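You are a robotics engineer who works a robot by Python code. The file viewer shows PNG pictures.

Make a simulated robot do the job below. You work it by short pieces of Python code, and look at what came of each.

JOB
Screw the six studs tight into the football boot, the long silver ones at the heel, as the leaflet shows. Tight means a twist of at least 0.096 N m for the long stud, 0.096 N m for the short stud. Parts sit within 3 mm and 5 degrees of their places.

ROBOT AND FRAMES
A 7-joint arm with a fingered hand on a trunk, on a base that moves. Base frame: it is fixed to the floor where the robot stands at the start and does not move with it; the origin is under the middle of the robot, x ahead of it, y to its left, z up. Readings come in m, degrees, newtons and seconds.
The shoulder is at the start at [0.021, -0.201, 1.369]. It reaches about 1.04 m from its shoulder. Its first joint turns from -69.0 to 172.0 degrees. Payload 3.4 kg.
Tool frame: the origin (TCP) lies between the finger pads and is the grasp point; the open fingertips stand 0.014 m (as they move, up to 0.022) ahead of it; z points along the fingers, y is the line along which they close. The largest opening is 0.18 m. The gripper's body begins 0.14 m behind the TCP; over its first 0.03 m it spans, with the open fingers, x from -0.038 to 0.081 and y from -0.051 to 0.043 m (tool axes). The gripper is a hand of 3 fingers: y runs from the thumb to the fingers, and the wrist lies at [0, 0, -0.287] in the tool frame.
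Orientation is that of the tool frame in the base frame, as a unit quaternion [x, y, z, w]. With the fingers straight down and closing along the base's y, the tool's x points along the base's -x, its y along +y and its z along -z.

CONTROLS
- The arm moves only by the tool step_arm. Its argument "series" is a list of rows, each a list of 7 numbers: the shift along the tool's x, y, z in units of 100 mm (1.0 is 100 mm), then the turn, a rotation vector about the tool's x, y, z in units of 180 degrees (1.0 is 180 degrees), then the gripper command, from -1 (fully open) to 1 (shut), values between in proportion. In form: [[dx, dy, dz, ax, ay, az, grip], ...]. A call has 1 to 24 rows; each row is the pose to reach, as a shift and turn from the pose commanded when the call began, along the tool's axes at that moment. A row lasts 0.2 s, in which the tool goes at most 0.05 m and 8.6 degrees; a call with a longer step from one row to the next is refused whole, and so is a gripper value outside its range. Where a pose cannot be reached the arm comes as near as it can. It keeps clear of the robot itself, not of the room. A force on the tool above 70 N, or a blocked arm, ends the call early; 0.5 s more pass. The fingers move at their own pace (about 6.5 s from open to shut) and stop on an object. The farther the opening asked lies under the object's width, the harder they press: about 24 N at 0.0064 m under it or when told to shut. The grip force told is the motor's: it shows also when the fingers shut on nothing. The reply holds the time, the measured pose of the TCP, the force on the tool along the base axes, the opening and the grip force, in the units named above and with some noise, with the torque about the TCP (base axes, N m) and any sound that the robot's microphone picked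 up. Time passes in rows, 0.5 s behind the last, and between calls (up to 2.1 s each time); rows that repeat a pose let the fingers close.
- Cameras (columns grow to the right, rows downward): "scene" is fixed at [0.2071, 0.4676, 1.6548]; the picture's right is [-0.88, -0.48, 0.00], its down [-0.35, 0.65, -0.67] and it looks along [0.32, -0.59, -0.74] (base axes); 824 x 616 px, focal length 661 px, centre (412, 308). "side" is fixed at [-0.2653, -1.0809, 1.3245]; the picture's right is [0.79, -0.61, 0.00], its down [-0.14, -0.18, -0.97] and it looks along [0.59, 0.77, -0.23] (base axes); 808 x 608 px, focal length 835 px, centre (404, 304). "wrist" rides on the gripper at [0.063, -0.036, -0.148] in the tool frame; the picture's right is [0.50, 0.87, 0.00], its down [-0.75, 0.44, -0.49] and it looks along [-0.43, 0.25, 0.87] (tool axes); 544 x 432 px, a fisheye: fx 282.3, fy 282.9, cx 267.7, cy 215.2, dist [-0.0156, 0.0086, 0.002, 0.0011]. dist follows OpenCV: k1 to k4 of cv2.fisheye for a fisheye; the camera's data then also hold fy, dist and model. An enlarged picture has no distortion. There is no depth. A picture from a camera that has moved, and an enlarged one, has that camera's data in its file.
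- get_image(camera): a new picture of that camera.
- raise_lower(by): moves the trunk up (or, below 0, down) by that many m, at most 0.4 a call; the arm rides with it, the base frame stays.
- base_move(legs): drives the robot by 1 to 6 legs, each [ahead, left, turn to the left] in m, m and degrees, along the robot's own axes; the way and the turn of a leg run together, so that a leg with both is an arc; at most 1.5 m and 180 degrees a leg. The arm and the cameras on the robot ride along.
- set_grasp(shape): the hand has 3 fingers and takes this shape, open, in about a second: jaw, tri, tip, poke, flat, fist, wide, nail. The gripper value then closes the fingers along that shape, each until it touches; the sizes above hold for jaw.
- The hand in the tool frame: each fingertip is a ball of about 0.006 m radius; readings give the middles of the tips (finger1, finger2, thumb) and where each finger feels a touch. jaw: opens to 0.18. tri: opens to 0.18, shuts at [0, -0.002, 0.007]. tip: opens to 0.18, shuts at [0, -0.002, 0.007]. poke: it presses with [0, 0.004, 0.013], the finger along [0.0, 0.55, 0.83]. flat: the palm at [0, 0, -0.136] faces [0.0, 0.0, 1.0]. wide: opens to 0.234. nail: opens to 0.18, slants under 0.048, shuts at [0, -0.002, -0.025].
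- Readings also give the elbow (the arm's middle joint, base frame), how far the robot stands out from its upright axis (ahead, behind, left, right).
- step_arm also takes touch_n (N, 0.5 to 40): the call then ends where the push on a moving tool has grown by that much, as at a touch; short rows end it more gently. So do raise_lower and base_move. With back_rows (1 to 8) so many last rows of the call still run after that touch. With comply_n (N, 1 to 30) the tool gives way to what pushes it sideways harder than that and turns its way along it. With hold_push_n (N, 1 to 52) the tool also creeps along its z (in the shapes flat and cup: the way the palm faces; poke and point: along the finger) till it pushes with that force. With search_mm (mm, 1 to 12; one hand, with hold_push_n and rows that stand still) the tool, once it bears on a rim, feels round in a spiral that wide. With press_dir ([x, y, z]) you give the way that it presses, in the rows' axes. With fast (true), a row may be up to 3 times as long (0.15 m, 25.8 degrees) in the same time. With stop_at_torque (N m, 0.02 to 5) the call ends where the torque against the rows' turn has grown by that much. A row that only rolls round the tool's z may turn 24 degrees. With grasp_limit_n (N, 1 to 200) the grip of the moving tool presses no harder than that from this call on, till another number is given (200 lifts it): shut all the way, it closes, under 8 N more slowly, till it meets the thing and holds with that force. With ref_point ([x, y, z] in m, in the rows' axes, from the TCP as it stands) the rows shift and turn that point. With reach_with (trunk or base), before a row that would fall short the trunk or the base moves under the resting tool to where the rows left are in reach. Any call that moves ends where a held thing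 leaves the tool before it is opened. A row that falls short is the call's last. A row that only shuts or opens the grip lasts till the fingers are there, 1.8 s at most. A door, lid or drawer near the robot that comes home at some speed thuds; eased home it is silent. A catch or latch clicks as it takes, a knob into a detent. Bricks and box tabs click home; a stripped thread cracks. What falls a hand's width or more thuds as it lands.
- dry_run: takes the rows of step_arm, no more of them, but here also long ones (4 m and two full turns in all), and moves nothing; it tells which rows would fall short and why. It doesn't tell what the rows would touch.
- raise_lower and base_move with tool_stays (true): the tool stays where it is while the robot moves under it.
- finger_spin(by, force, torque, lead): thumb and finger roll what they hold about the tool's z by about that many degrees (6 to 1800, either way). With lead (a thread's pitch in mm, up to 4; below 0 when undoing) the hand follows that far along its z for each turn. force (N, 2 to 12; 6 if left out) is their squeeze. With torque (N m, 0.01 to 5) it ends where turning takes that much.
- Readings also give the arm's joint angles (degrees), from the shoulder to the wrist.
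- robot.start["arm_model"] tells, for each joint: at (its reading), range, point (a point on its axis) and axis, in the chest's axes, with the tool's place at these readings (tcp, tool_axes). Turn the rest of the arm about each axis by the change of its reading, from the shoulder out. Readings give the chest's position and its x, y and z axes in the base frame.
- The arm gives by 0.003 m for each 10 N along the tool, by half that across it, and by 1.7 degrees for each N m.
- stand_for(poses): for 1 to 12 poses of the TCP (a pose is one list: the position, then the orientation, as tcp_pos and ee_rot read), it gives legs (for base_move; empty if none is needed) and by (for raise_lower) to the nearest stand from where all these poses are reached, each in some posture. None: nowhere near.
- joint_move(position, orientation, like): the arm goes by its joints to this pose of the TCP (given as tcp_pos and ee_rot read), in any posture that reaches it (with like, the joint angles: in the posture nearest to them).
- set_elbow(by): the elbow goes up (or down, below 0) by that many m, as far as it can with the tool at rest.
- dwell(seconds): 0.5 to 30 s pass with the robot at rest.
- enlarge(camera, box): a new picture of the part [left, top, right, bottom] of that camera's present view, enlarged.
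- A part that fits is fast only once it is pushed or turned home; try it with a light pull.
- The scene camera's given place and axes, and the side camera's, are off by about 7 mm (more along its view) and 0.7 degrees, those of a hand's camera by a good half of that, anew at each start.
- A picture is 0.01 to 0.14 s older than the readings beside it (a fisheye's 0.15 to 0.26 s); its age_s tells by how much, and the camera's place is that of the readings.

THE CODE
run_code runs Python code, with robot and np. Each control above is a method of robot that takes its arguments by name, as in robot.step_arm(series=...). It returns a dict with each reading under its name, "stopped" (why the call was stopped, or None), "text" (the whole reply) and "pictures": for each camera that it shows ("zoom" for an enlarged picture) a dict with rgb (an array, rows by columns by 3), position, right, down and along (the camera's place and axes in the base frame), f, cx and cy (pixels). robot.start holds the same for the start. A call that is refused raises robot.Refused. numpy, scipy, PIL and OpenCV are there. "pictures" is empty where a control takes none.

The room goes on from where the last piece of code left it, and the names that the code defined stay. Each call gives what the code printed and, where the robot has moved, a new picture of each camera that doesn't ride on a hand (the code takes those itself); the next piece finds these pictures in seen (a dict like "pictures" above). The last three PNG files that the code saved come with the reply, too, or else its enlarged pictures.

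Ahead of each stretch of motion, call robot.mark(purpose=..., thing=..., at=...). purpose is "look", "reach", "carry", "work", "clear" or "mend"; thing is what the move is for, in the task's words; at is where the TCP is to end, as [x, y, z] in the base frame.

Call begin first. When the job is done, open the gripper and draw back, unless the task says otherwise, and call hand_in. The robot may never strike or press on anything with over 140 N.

Request:
begin()

```text
The code runs in /workdir/runs/start0.
clock: 0.0
tcp_pos: [0.3424, -0.5337, 1.1516]
ee_rot: [0.001, 1.0, -0.001, 0.0]
ft_force: [0.0, -0.3, -0.1]
moment: [0.03, 0.03, 0.0]
grip_width: 0.18
grasp_force: 0.1
shape: jaw
fingertips: [[0.082, 0.0484, 0.007], [-0.0826, 0.0475, 0.007], [-0.0001, -0.0964, 0.0071]]
joint angles: [70.5, 101.5, -60.9, 124.9, 98.5, -96.0, -65.3]
elbow: [-0.0174, -0.5845, 1.3997]
trunk travel left (down, up): [-0.474, 0.068]
robot x, y, heading: [-0.0002, 0.001, 0.1]
stands out: [0.435, 0.256, 0.235, 0.665]
chest position: [0.0023, -0.0077, 1.3673]
chest axes: [[1.0, 0.0, -0.0034], [0.0, 1.0, 0.0063], [0.0034, -0.0063, 1.0]]
at 0 s; pictures: scene, side
```

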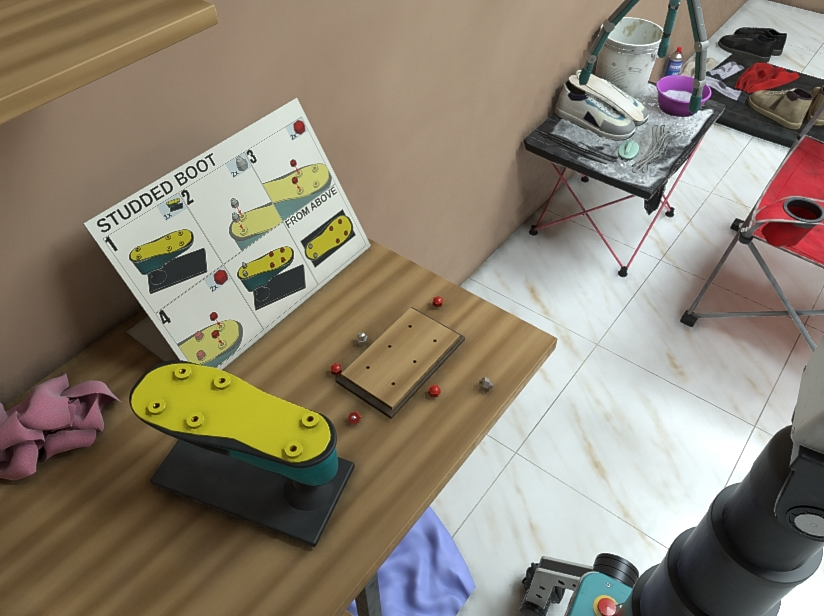

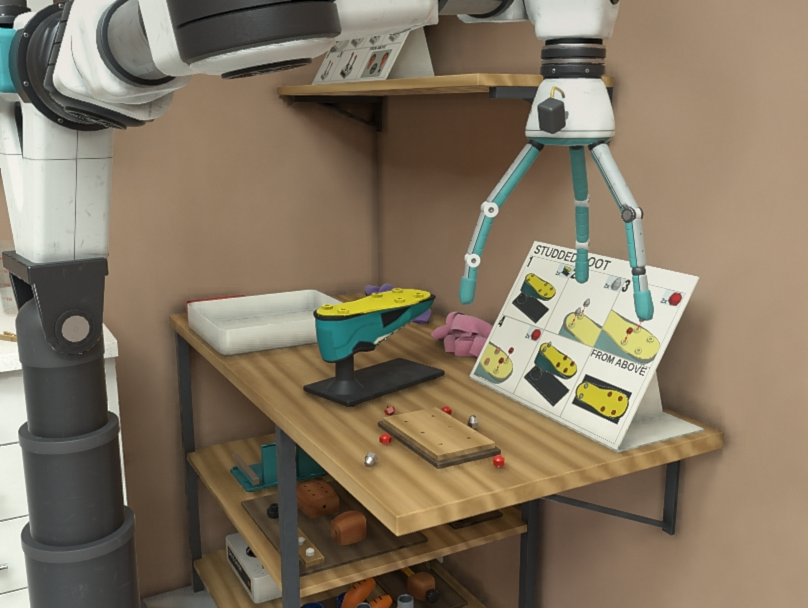

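```python
from PIL import Image
import cv2
def save(p,name):
    Image.fromarray(p['rgb']).save(name)
print(robot.start.keys())
print(robot.start['arm_model'])
r=robot.enlarge(camera='scene',box=[70,90,380,380]); save(r['pictures']['zoom'],'a.png'); print(r['text'])
r=robot.enlarge(camera='side',box=[460,230,710,460]); save(r['pictures']['zoom'],'b.png')
r=robot.enlarge(camera='scene',box=[315,280,515,440]); save(r['pictures']['zoom'],'c.png')
print({k:v for k,v in r['pictures']['zoom'].items() if k!='rgb'})
```

```text
dict_keys(['stopped', 'text', 'clock', 'tcp_pos', 'ee_rot', 'ft_force', 'moment', 'grip_width', 'grasp_force', 'shape', 'fingertips', 'joint angles', 'elbow', 'trunk travel left (down, up)', 'robot x, y, heading', 'stands out', 'chest position', 'chest axes', 'pictures', 'arm_model'])
{'at': [70.49, 101.48, -60.89, 124.86, 98.45, -95.97, -65.28], 'range': [[-66.0, 170.0], [-23.0, 147.0], [-147.0, 147.0], [2.0, 144.0], [-164.0, 164.0], [-115.0, 115.0], [-172.0, 172.0]], 'point': [[0.0187, -0.1175, 0.0013], [0.0187, -0.1924, 0.0018], [-0.003, -0.3054, 0.0102], [-0.0224, -0.5749, 0.0353], [0.093, -0.5563, 0.052], [0.3388, -0.5156, 0.0775], [0.339, -0.5163, 0.0225]], 'axis': [[0.0, -1.0, 0.0063], [-0.3331, -0.0059, -0.9429], [-0.1877, -0.9795, 0.0725], [-0.1585, 0.103, 0.982], [0.9027, 0.418, 0.1019], [0.4189, -0.9079, 0.0132], [0.0036, -0.0129, -0.9999]], 'slides': [False, False, False, False, False, False, False], 'tcp': [0.3399, -0.5193, -0.2097], 'tool_axes': [[-1.0, -0.0008, -0.0036], [-0.0008, 0.9999, -0.0129], [0.0036, -0.0129, -0.9999]]}
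2.12 times; it has an f, cx and cy of its own
{'position': array([0.2071, 0.4676, 1.6548]), 'right': array([-0.8771, -0.4804,  0.    ]), 'down': array([-0.3546,  0.6473, -0.6747]), 'along': array([ 0.3241, -0.5918, -0.7381]), 'f': 2544.0, 'cx': 400.4, 'cy': 107.8, 'age_s': 0.038}
at 0 s; pictures: a.png, b.png, c.png
```

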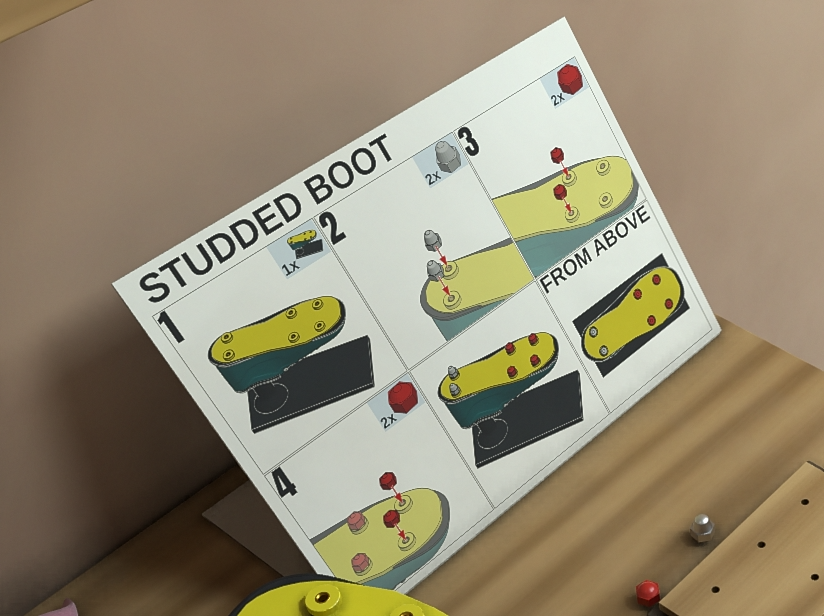

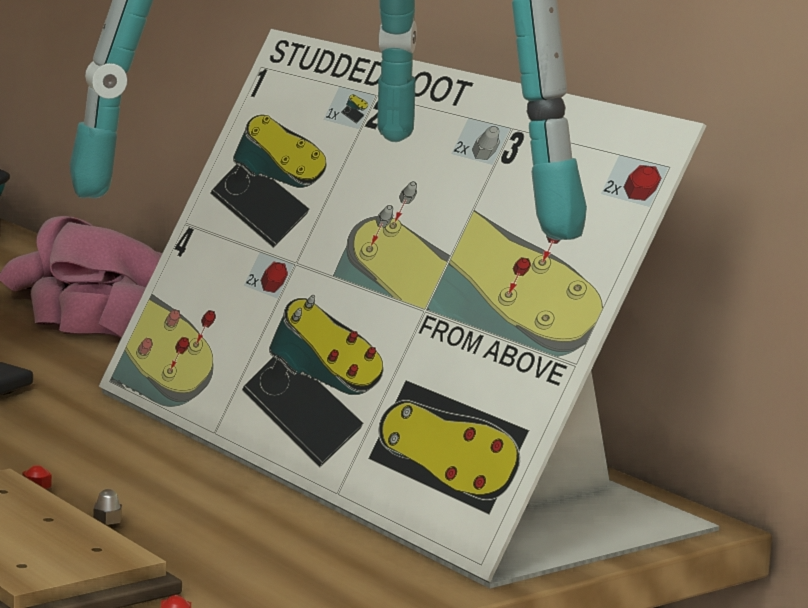

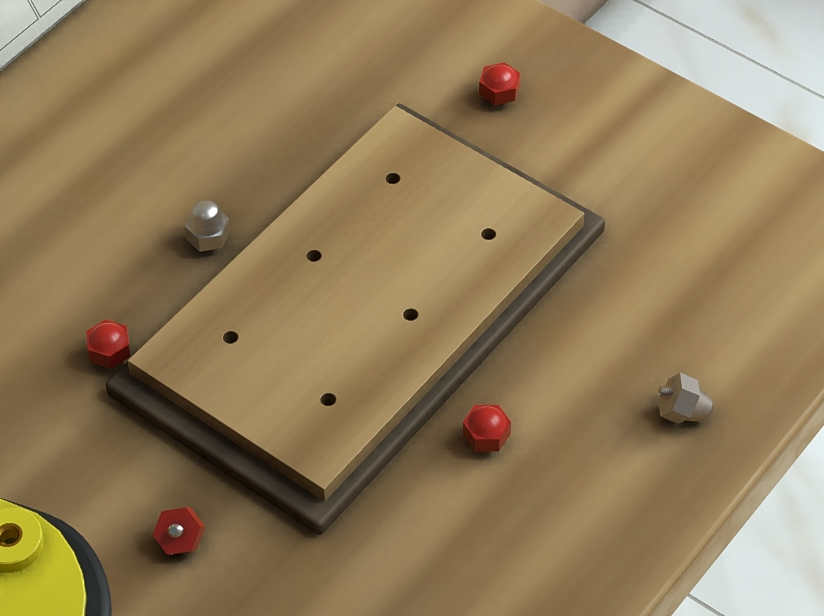

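```python
def zoom(cam,c,half):
    ar = 616/824 if cam!='wrist' else 432/544
    r=robot.enlarge(camera=cam,box=[c[0]-half,c[1]-half*ar,c[0]+half,c[1]+half*ar])
    return r['pictures']['zoom']
sc={'R1':(437,301),'S1':(362,339),'R2':(336,369),'R3':(354,418),'R4':(434,391),'S2':(486,384)}
sd={'R1':(499,462),'S1':(473,421),'R2':(447,411),'R3':(390,410),'R4':(385,439),'S2':(370,460)}
Z={}
for k in sc:
    Z[k,'scene']=zoom('scene',sc[k],40); Z[k,'side']=zoom('side',sd[k],40)
print({k:v for k,v in Z['R1','scene'].items() if k!='rgb'},Z['R1','scene']['rgb'].shape)
print({k:v for k,v in Z['R1','side'].items() if k!='rgb'},Z['R1','side']['rgb'].shape)
def crop(p,h=130,s=1.5):
    im=p['rgb'];H,W=im.shape[:2]
    return cv2.resize(im[H//2-h:H//2+h,W//2-h:W//2+h],None,fx=s,fy=s,interpolation=cv2.INTER_CUBIC)
for cam,n in (('scene','a.png'),('side','b.png')):
    t=[crop(Z[k,cam]) for k in sc]
    Image.fromarray(np.vstack([np.hstack(t[:3]),np.hstack(t[3:])])).save(n)
save(zoom('side',(430,430),90),'c.png')
```

```text
{'position': array([0.2071, 0.4676, 1.6548]), 'right': array([-0.8771, -0.4804,  0.    ]), 'down': array([-0.3546,  0.6473, -0.6747]), 'along': array([ 0.3241, -0.5918, -0.7381]), 'f': 6806.2, 'cx': 154.5, 'cy': 380.1, 'age_s': 0.038} (616, 824, 3)
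{'position': array([-0.2653, -1.0809,  1.3245]), 'right': array([ 0.7941, -0.6077,  0.    ]), 'down': array([-0.1378, -0.1801, -0.974 ]), 'along': array([ 0.5919,  0.7735, -0.2267]), 'f': 8435.9, 'cx': -555.5, 'cy': -1291.8, 'age_s': 0.043} (608, 808, 3)
at 0 s; pictures: a.png, b.png, c.png
```

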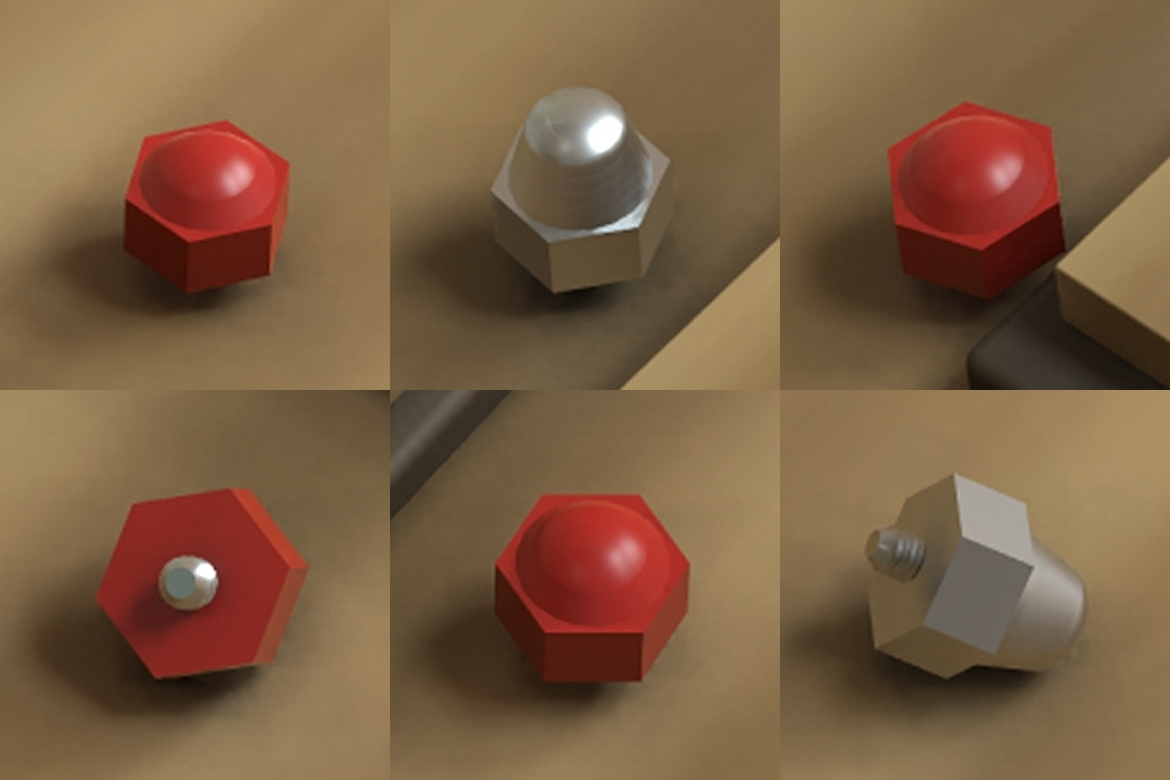

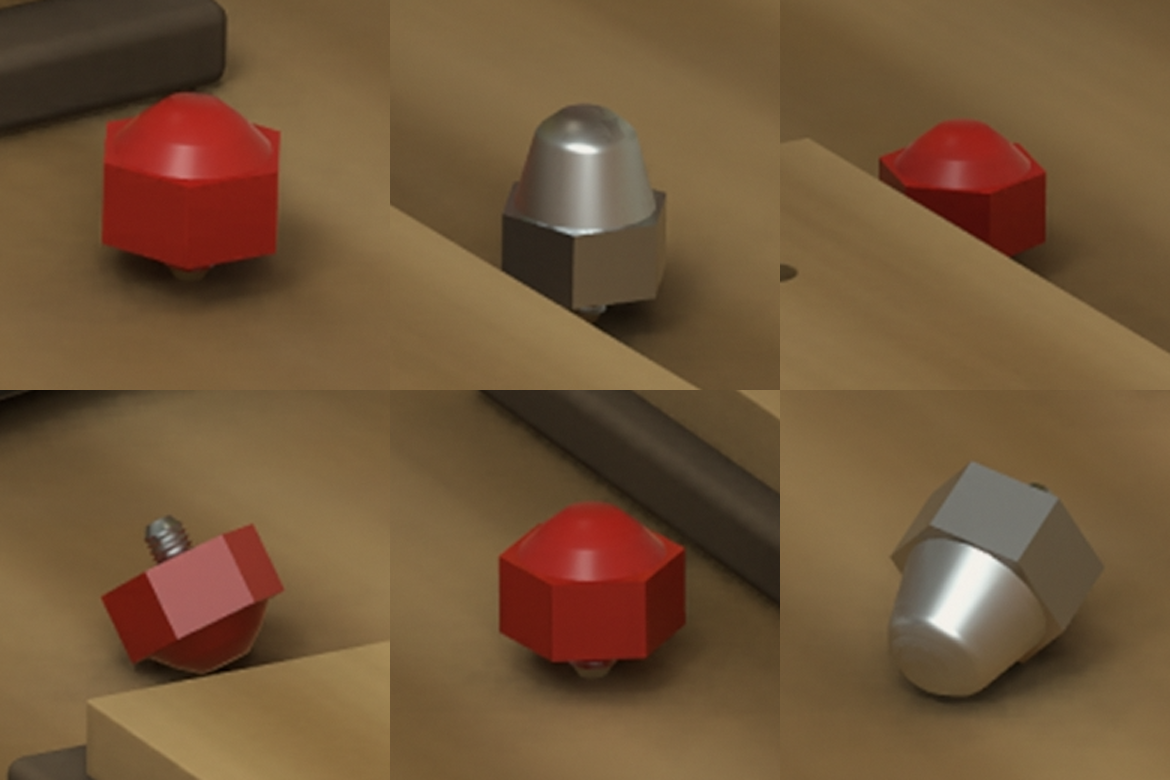

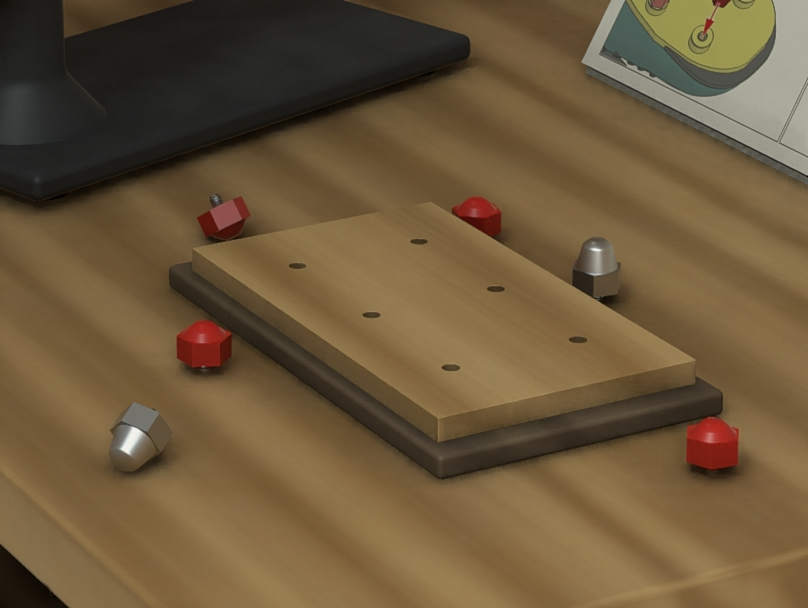

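```python
Z['boot','scene']=zoom('scene',(235,415),115); save(Z['boot','scene'],'a.png')
Z['boot','side']=zoom('side',(376,315),70); save(Z['boot','side'],'b.png')
Z['stand','side']=zoom('side',(376,345),100); save(Z['stand','side'],'c.png')
```

```text
at 0 s; pictures: a.png, b.png, c.png
```

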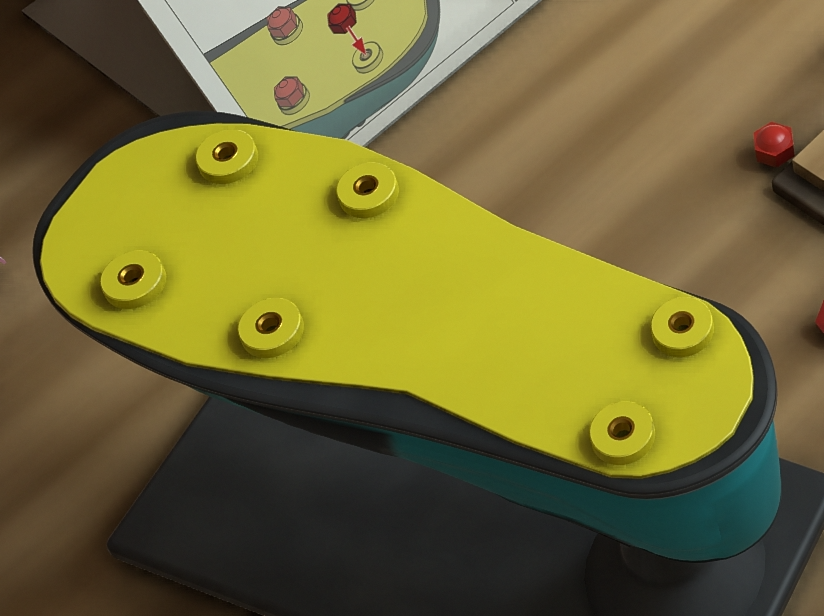

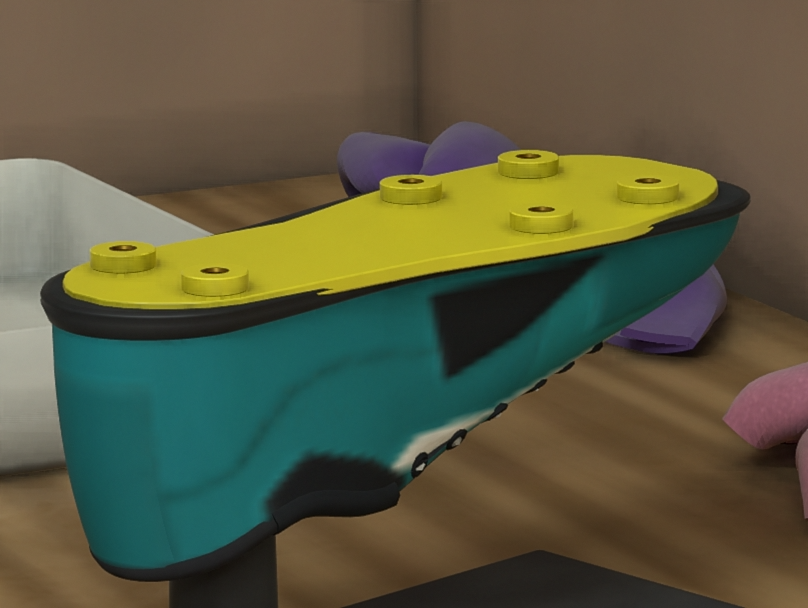

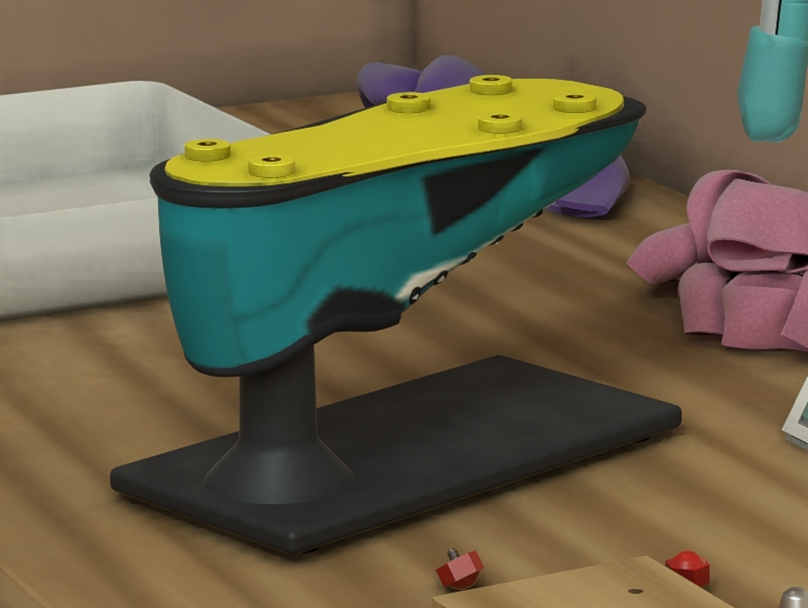

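```python
r=robot.get_image(camera='wrist'); W0=r['pictures']['wrist']; save(W0,'a.png'); print({k:v for k,v in W0.items() if k!='rgb'})
Z['hand','side']=zoom('side',(560,215),150); save(Z['hand','side'],'b.png')
Z['hand','scene']=zoom('scene',(645,70),92); save(Z['hand','scene'],'c.png')
```

```text
{'position': array([ 0.2802, -0.5704,  1.2981]), 'right': array([-0.5009,  0.8655,  0.0012]), 'down': array([0.7542, 0.4359, 0.4912]), 'along': array([ 0.4246,  0.2469, -0.8711]), 'f': 282.3, 'cx': 267.7, 'cy': 215.2, 'fy': 282.9, 'dist': array([-0.0156,  0.0086,  0.002 ,  0.0011]), 'model': 'fisheye', 'age_s': 0.178}
at 0 s; pictures: a.png, b.png, c.png
```

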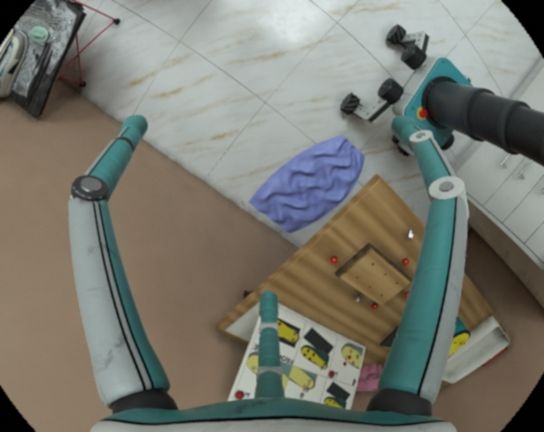

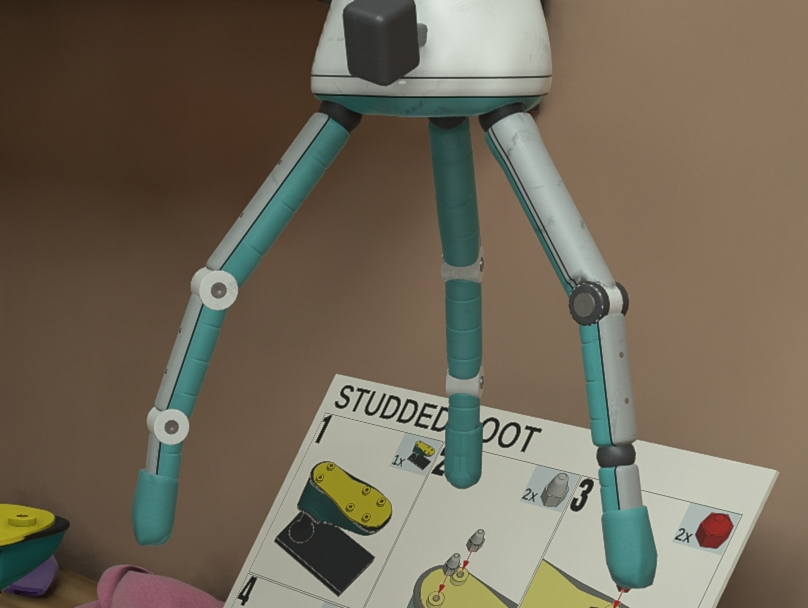

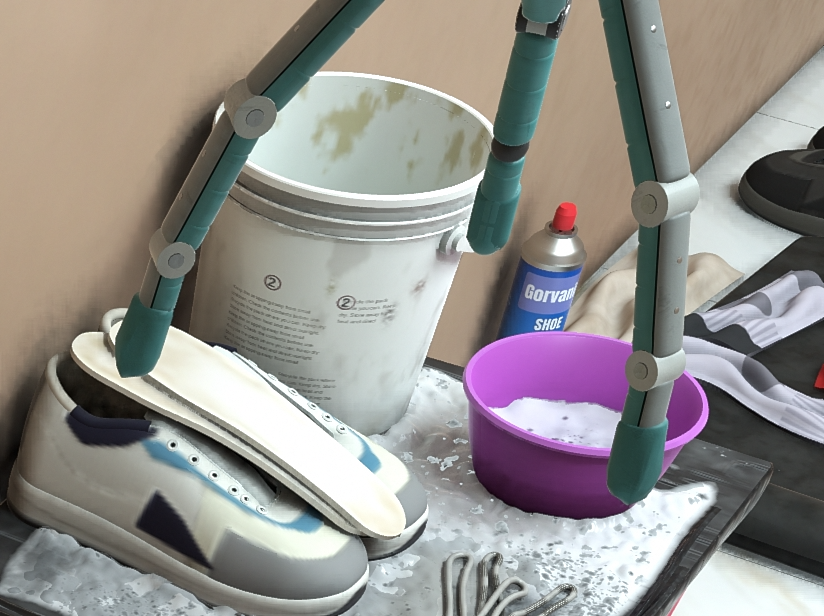

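```python
from scipy.spatial.transform import Rotation as Rot
from scipy.optimize import least_squares
np.set_printoptions(precision=4,suppress=True,linewidth=160)
def camR(p):
    M=np.array([p['right'],p['down'],p['along']]).T
    U,_,Vt=np.linalg.svd(M); return U@Vt
def nrm(p,uv): return np.array([(uv[0]-p['cx'])/p['f'],(uv[1]-p['cy'])/p['f']])
def ray0(p,uv):
    d=camR(p)@np.r_[nrm(p,uv),1]; return np.array(p['position']),d/np.linalg.norm(d)
def tri(rays):
    A=np.zeros((3,3));b=np.zeros(3)
    for o,d in rays:
        M=np.eye(3)-np.outer(d,d);A+=M;b+=M@o
    x=np.linalg.solve(A,b)
    return x,[np.linalg.norm(np.cross(x-o,d)) for o,d in rays]
bs={'H1':(681,321),'H2':(621,427),'M1':(366,185),'M2':(268,322),'T1':(225,151),'T2':(130.5,273.5)}
bd={'H1':(214.5,270.5),'H2':(123,248),'M1':(541.5,209),'M2':(411,181),'T1':(648,180.5),'T2':(528,156)}
for k in bs:
    print(k,tri([ray0(Z['boot','scene'],bs[k]),ray0(Z['boot','side'],bd[k])]))
Z['blk','scene']=robot.enlarge(camera='scene',box=[315,280,515,440])['pictures']['zoom']
Z['blk','side']=zoom('side',(430,430),90)
hs={'B1':(393,178.5),'B2':(314,256),'B3':(231,337.5),'B4':(488.5,234),'B5':(410.5,314.5),'B6':(328.5,399.5)}
hd={'B1':(578,339.5),'B2':(495.5,288.5),'B3':(419,241),'B4':(451,367.5),'B5':(371.5,315),'B6':(297,265.5)}
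for k in hs:
    print(k,tri([ray0(Z['blk','scene'],hs[k]),ray0(Z['blk','side'],hd[k])]))
P0=robot.start['pictures']
for k in sc: print(k,tri([ray0(P0['scene'],sc[k]),ray0(P0['side'],sd[k])]))
print({k:v for k,v in P0['scene'].items() if k!='rgb'})
print({k:v for k,v in P0['side'].items() if k!='rgb'})
print([m for m in dir(robot) if not m.startswith('_')])
```

```text
H1 (array([0.5289, 0.1394, 0.9756]), [np.float64(0.0025318277511076565), np.float64(0.0025318277511077935)])
H2 (array([0.5228, 0.1825, 0.9756]), [np.float64(0.002488590150176182), np.float64(0.002488590150176002)])
M1 (array([0.6601, 0.1454, 0.9753]), [np.float64(0.0032814106833470116), np.float64(0.003281410683347047)])
M2 (array([0.6516, 0.2064, 0.9754]), [np.float64(0.0029373538784840773), np.float64(0.0029373538784842924)])
T1 (array([0.7143, 0.1579, 0.9753]), [np.float64(0.003368922694772373), np.float64(0.0033689226947721798)])
T2 (array([0.7063, 0.2139, 0.9754]), [np.float64(0.0030562876694845936), np.float64(0.0030562876694844835)])
B1 (array([ 0.5595, -0.1658,  0.8209]), [np.float64(0.003394488615633604), np.float64(0.0033944886156336653)])
B2 (array([ 0.5679, -0.1117,  0.821 ]), [np.float64(0.003368663422101518), np.float64(0.0033686634221013314)])
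B3 (array([ 0.5762, -0.0579,  0.8211]), [np.float64(0.003389624525132384), np.float64(0.0033896245251321616)])
B4 (array([ 0.5086, -0.1577,  0.8209]), [np.float64(0.0031772254081270726), np.float64(0.003177225408126922)])
B5 (array([ 0.517 , -0.1037,  0.8209]), [np.float64(0.003088833620449009), np.float64(0.0030888336204489344)])
B6 (array([ 0.5252, -0.0496,  0.8212]), [np.float64(0.0030275595966173796), np.float64(0.003027559596617241)])
R1 (array([ 0.5494, -0.246 ,  0.8117]), [np.float64(0.0024600572426714783), np.float64(0.002460057242671213)])
S1 (array([ 0.6192, -0.108 ,  0.8164]), [np.float64(0.004817753602170702), np.float64(0.004817753602170848)])
R2 (array([ 0.6238, -0.0368,  0.8126]), [np.float64(0.003871501286021658), np.float64(0.003871501286021424)])
R3 (array([0.5491, 0.0281, 0.8127]), [np.float64(0.0033021059132395843), np.float64(0.0033021059132397217)])
R4 (array([ 0.4656, -0.0726,  0.8129]), [np.float64(0.002435649882570742), np.float64(0.002435649882570642)])
S2 (array([ 0.4005, -0.1238,  0.8124]), [np.float64(0.002339196612049993), np.float64(0.0023391966120500135)])
{'position': array([0.2071, 0.4676, 1.6548]), 'right': array([-0.8771, -0.4804,  0.    ]), 'down': array([-0.3546,  0.6473, -0.6747]), 'along': array([ 0.3241, -0.5918, -0.7381]), 'f': 660.8, 'cx': 412.0, 'cy': 308.0, 'age_s': 0.038}
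{'position': array([-0.2653, -1.0809,  1.3245]), 'right': array([ 0.7941, -0.6077,  0.    ]), 'down': array([-0.1378, -0.1801, -0.974 ]), 'along': array([ 0.5919,  0.7735, -0.2267]), 'f': 835.2, 'cx': 404.0, 'cy': 304.0, 'age_s': 0.043}
['Refused', 'start']
at 0 s; pictures: 024_zoom.png, 025_zoom.png
```

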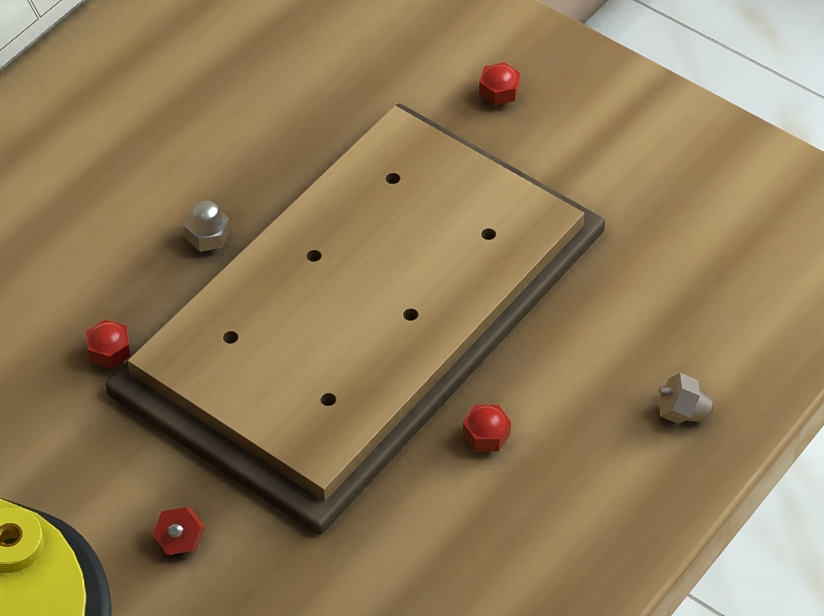

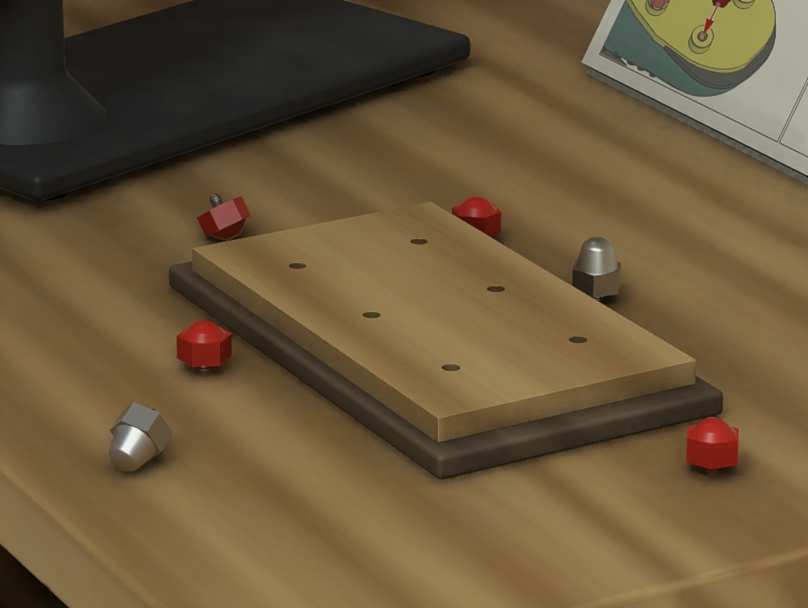

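```python
Z['shelf','side']=zoom('side',(450,135),180); save(Z['shelf','side'],'a.png')
Z['shelf','scene']=zoom('scene',(130,98),130); save(Z['shelf','scene'],'b.png')
ft={('f1','side'):(468,290),('f2','side'):(582,270),('th','side'):(644,305),('f1','scene'):(696,102),('f2','scene'):(585,76),('th','scene'):(663,49)}
t=[]
for k,c in ft.items():
    Z[k]=zoom(k[1],c,40); t.append(crop(Z[k],h=200,s=1))
Image.fromarray(np.vstack([np.hstack(t[:3]),np.hstack(t[3:])])).save('c.png')
```

```text
at 0 s; pictures: a.png, b.png, c.png
```

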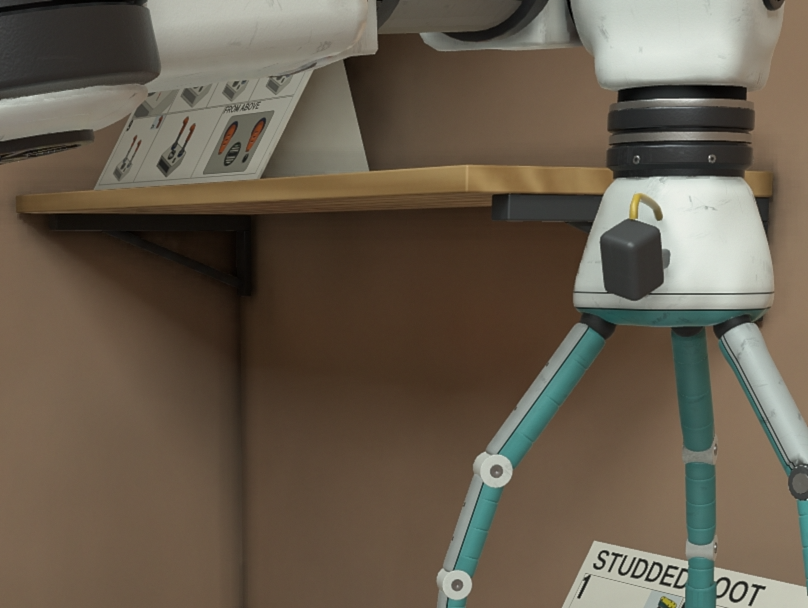

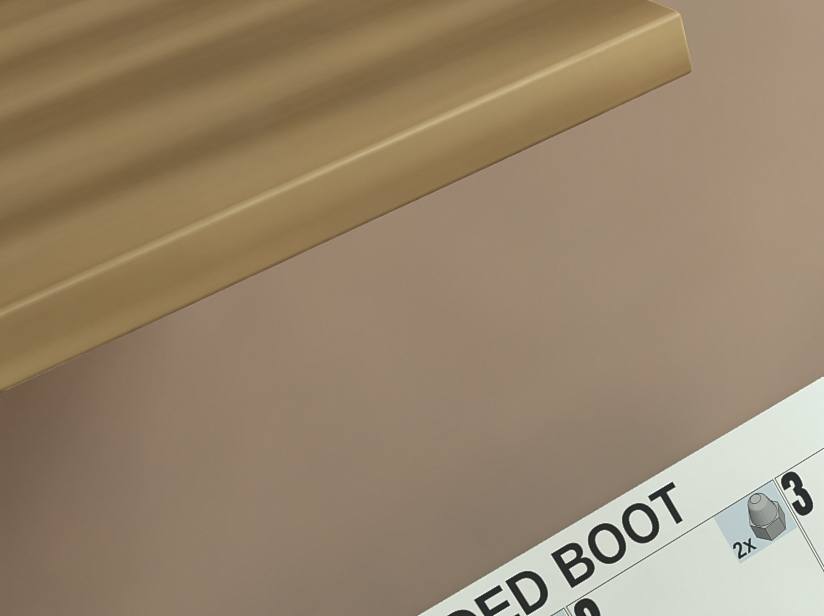

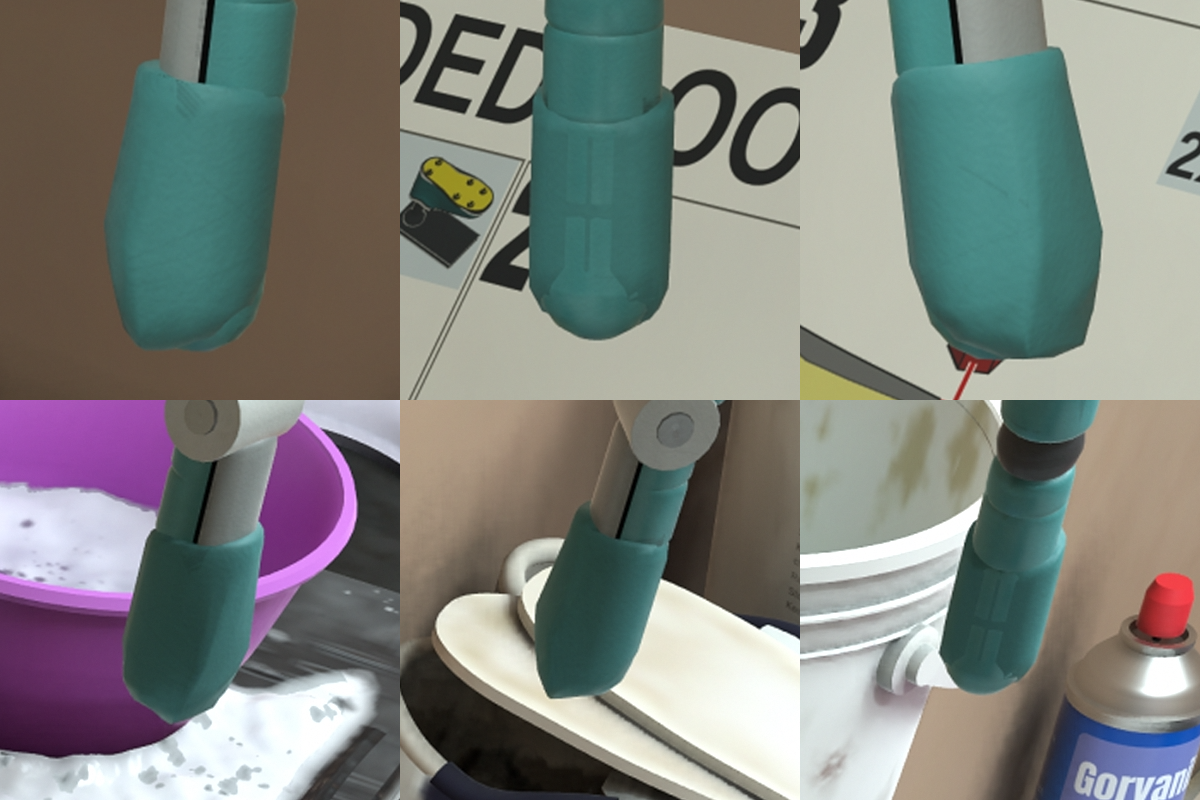

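```python
def onz(r,z):
    o,d=r; return o+d*(z-o[2])/d[2]
a=tri([ray0(Z['shelf','scene'],(680,11)),ray0(Z['shelf','side'],(467,165))]);print('shelf top corner',a)
b=tri([ray0(Z['shelf','scene'],(691,71)),ray0(Z['shelf','side'],(467,192))]);print('shelf bottom corner',b)
print('shelf edge',onz(ray0(Z['shelf','scene'],(0,314)),a[0][2]),onz(ray0(Z['shelf','scene'],(655,0)),a[0][2]))
print('table corner',tri([ray0(P0['scene'],(556,338)),ray0(P0['side'],(398,517))]))
print('table edge',onz(ray0(P0['scene'],(328,615)),0.801),onz(ray0(P0['side'],(722,433)),0.801),onz(ray0(P0['side'],(171,316)),0.801))
for n,u,v in (('leaf TL',(84,223),(535,241)),('leaf TR',(297,98),(699,277)),('leaf BR',(371,246),(617,451))):
    print(n,tri([ray0(P0['scene'],u),ray0(P0['side'],v)]))
print('leaf BL',onz(ray0(P0['side'],(470,377)),0.801))
for u in ((152,483),(316,545),(354,463)): print('stand',onz(ray0(P0['scene'],u),0.81))
for u,v in (((398,104),(695,358)),((584,212),(439,418)),((324,487),(193,248)),((129,360),(430,202))):
    print('blk',tri([ray0(Z['blk','scene'],u),ray0(Z['blk','side'],v)]))
r=robot.enlarge(camera='wrist',box=[290,0,544,200]); save(r['pictures']['zoom'],'a.png'); Z['w0a']=r['pictures']['zoom']
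r=robot.enlarge(camera='wrist',box=[315,222,430,314]); save(r['pictures']['zoom'],'b.png'); Z['w0b']=r['pictures']['zoom']
print({k:v for k,v in Z['w0b'].items() if k!='rgb'})
```

```text
shelf top corner (array([ 0.6977, -0.0209,  1.3787]), [np.float64(0.003928508041046262), np.float64(0.003928508041046476)])
shelf bottom corner (array([ 0.6984, -0.0207,  1.3597]), [np.float64(0.003820284400811194), np.float64(0.003820284400811441)])
shelf edge [0.7232 0.207  1.3787] [ 0.7024 -0.016   1.3787]
table corner (array([ 0.339 , -0.275 ,  0.8009]), [np.float64(0.002259625194830453), np.float64(0.002259625194830433)])
table edge [0.427  0.2809 0.801 ] [ 0.9464 -0.3671  0.801 ] [0.5358 0.9642 0.801 ]
leaf TL (array([0.9403, 0.0697, 1.0665]), [np.float64(0.004098779707158321), np.float64(0.004098779707158391)])
leaf TR (array([ 0.8768, -0.3427,  1.0656]), [np.float64(0.004794274655733193), np.float64(0.004794274655733164)])
leaf BR (array([ 0.7294, -0.3197,  0.8061]), [np.float64(0.00411346159072921), np.float64(0.0041134615907294095)])
leaf BL [0.8134 0.1105 0.801 ]
stand [0.7372 0.2544 0.81  ]
stand [0.4867 0.2178 0.81  ]
stand [0.5067 0.0927 0.81  ]
blk (array([ 0.5784, -0.2047,  0.8218]), [np.float64(0.003576794258647831), np.float64(0.003576794258647956)])
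blk (array([ 0.4782, -0.1881,  0.8208]), [np.float64(0.003021095634198039), np.float64(0.003021095634197833)])
blk (array([ 0.5055, -0.012 ,  0.8214]), [np.float64(0.002739691484741675), np.float64(0.0027396914847413905)])
blk (array([ 0.6065, -0.0279,  0.8212]), [np.float64(0.0031949279801782205), np.float64(0.003194927980178232)])
{'position': array([ 0.2802, -0.5704,  1.2981]), 'right': array([-0.5009,  0.8655,  0.0012]), 'down': array([0.7542, 0.4359, 0.4912]), 'along': array([ 0.4246,  0.2469, -0.8711]), 'f': 1052.8, 'cx': -178.3, 'cy': 39.7, 'age_s': 0.178}
at 0 s; pictures: a.png, b.png
```

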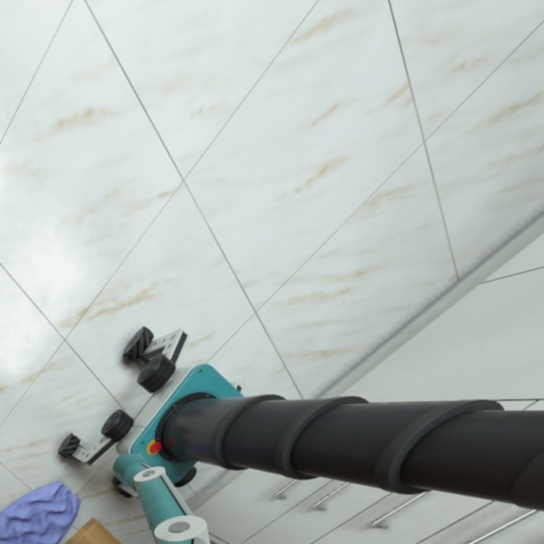

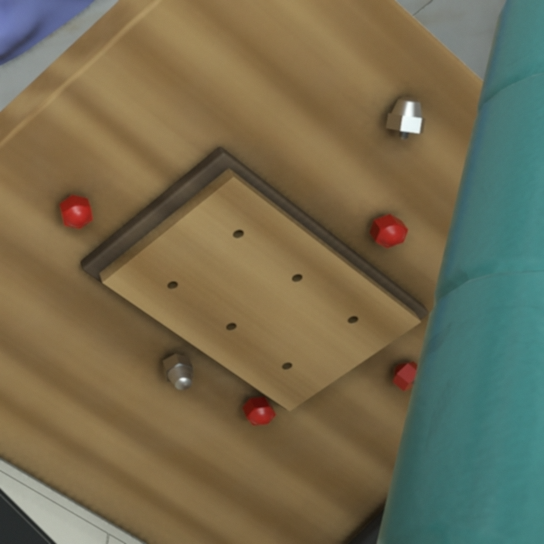

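```python
COR={'scene':np.zeros(6),'side':np.zeros(6),'wrist':np.zeros(6)}
def which(p):
    if np.linalg.norm(p['position']-P0['scene']['position'])<1e-3: return 'scene'
    if np.linalg.norm(p['position']-P0['side']['position'])<1e-3: return 'side'
    return 'wrist'
def pose(p,cor=None):
    if '_R' not in p: p['_R']=camR(p); p['_w']=which(p)
    c=(cor or COR)[p['_w']]; R=p['_R']
    return p['position']+R@c[:3], R@Rot.from_rotvec(c[3:]).as_matrix()
def proj(p,X,cor=None):
    o,R=pose(p,cor); q=(np.asarray(X)-o)@R
    return q[...,:2]/q[...,2:3]*p['f']+np.array([p['cx'],p['cy']])
def ray(p,uv,cor=None):
    o,R=pose(p,cor); d=R@np.r_[nrm(p,uv),1]; return o,d/np.linalg.norm(d)
# precise hole centres from strong enlargements
PT={}
for k in bs: PT[k]=tri([ray0(Z['boot','scene'],bs[k]),ray0(Z['boot','side'],bd[k])])[0]
for k in hs: PT[k]=tri([ray0(Z['blk','scene'],hs[k]),ray0(Z['blk','side'],hd[k])])[0]
def tofull(p,uv):
    c=P0[which(p)]; return nrm(p,uv)*c['f']+np.array([c['cx'],c['cy']])
for k in bs:
    Z[k,'scene']=zoom('scene',tofull(Z['boot','scene'],bs[k]),40); Z[k,'side']=zoom('side',tofull(Z['boot','side'],bd[k]),40)
for k in hs:
    Z[k,'scene']=zoom('scene',tofull(Z['blk','scene'],hs[k]),40); Z[k,'side']=zoom('side',tofull(Z['blk','side'],hd[k]),40)
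for cam,n in (('scene','a.png'),('side','b.png')):
    t=[crop(Z[k,cam]) for k in bs]
    Image.fromarray(np.vstack([np.hstack(t[:3]),np.hstack(t[3:])])).save(n)
Image.fromarray(np.vstack([np.hstack([crop(Z[k,cam],h=45,s=2.2) for k in hs]) for cam in ('scene','side')])).save('c.png')
for u in ((190,500),(400,340),(540,228)): print('cabinet',onz(ray0(Z['w0a'],u),0))
for u in ((75,500),(60,483)): print('cloth',onz(ray0(Z['w0a'],u),0))
for u in ((470,575),(430,508),(455,612)): print('cloth',onz(ray0(P0['scene'],u),0))
print('wheel',onz(ray0(P0['scene'],(522,578)),0.04))
print('leg',onz(ray0(P0['side'],(287,440)),0.77))
```

```text
cabinet [0.0992 0.5289 0.    ]
cabinet [-0.7382  0.7069  0.    ]
cabinet [-1.1114  0.7684  0.    ]
cloth [0.3926 0.0217 0.    ]
cloth [ 0.3629 -0.0977  0.    ]
cloth [ 0.3771 -0.1421  0.    ]
cloth [ 0.5459 -0.2506  0.    ]
cloth [ 0.3711 -0.0457  0.    ]
wheel [ 0.26   -0.1811  0.04  ]
leg [0.3941 0.1125 0.77  ]
at 0 s; pictures: a.png, b.png, c.png
```

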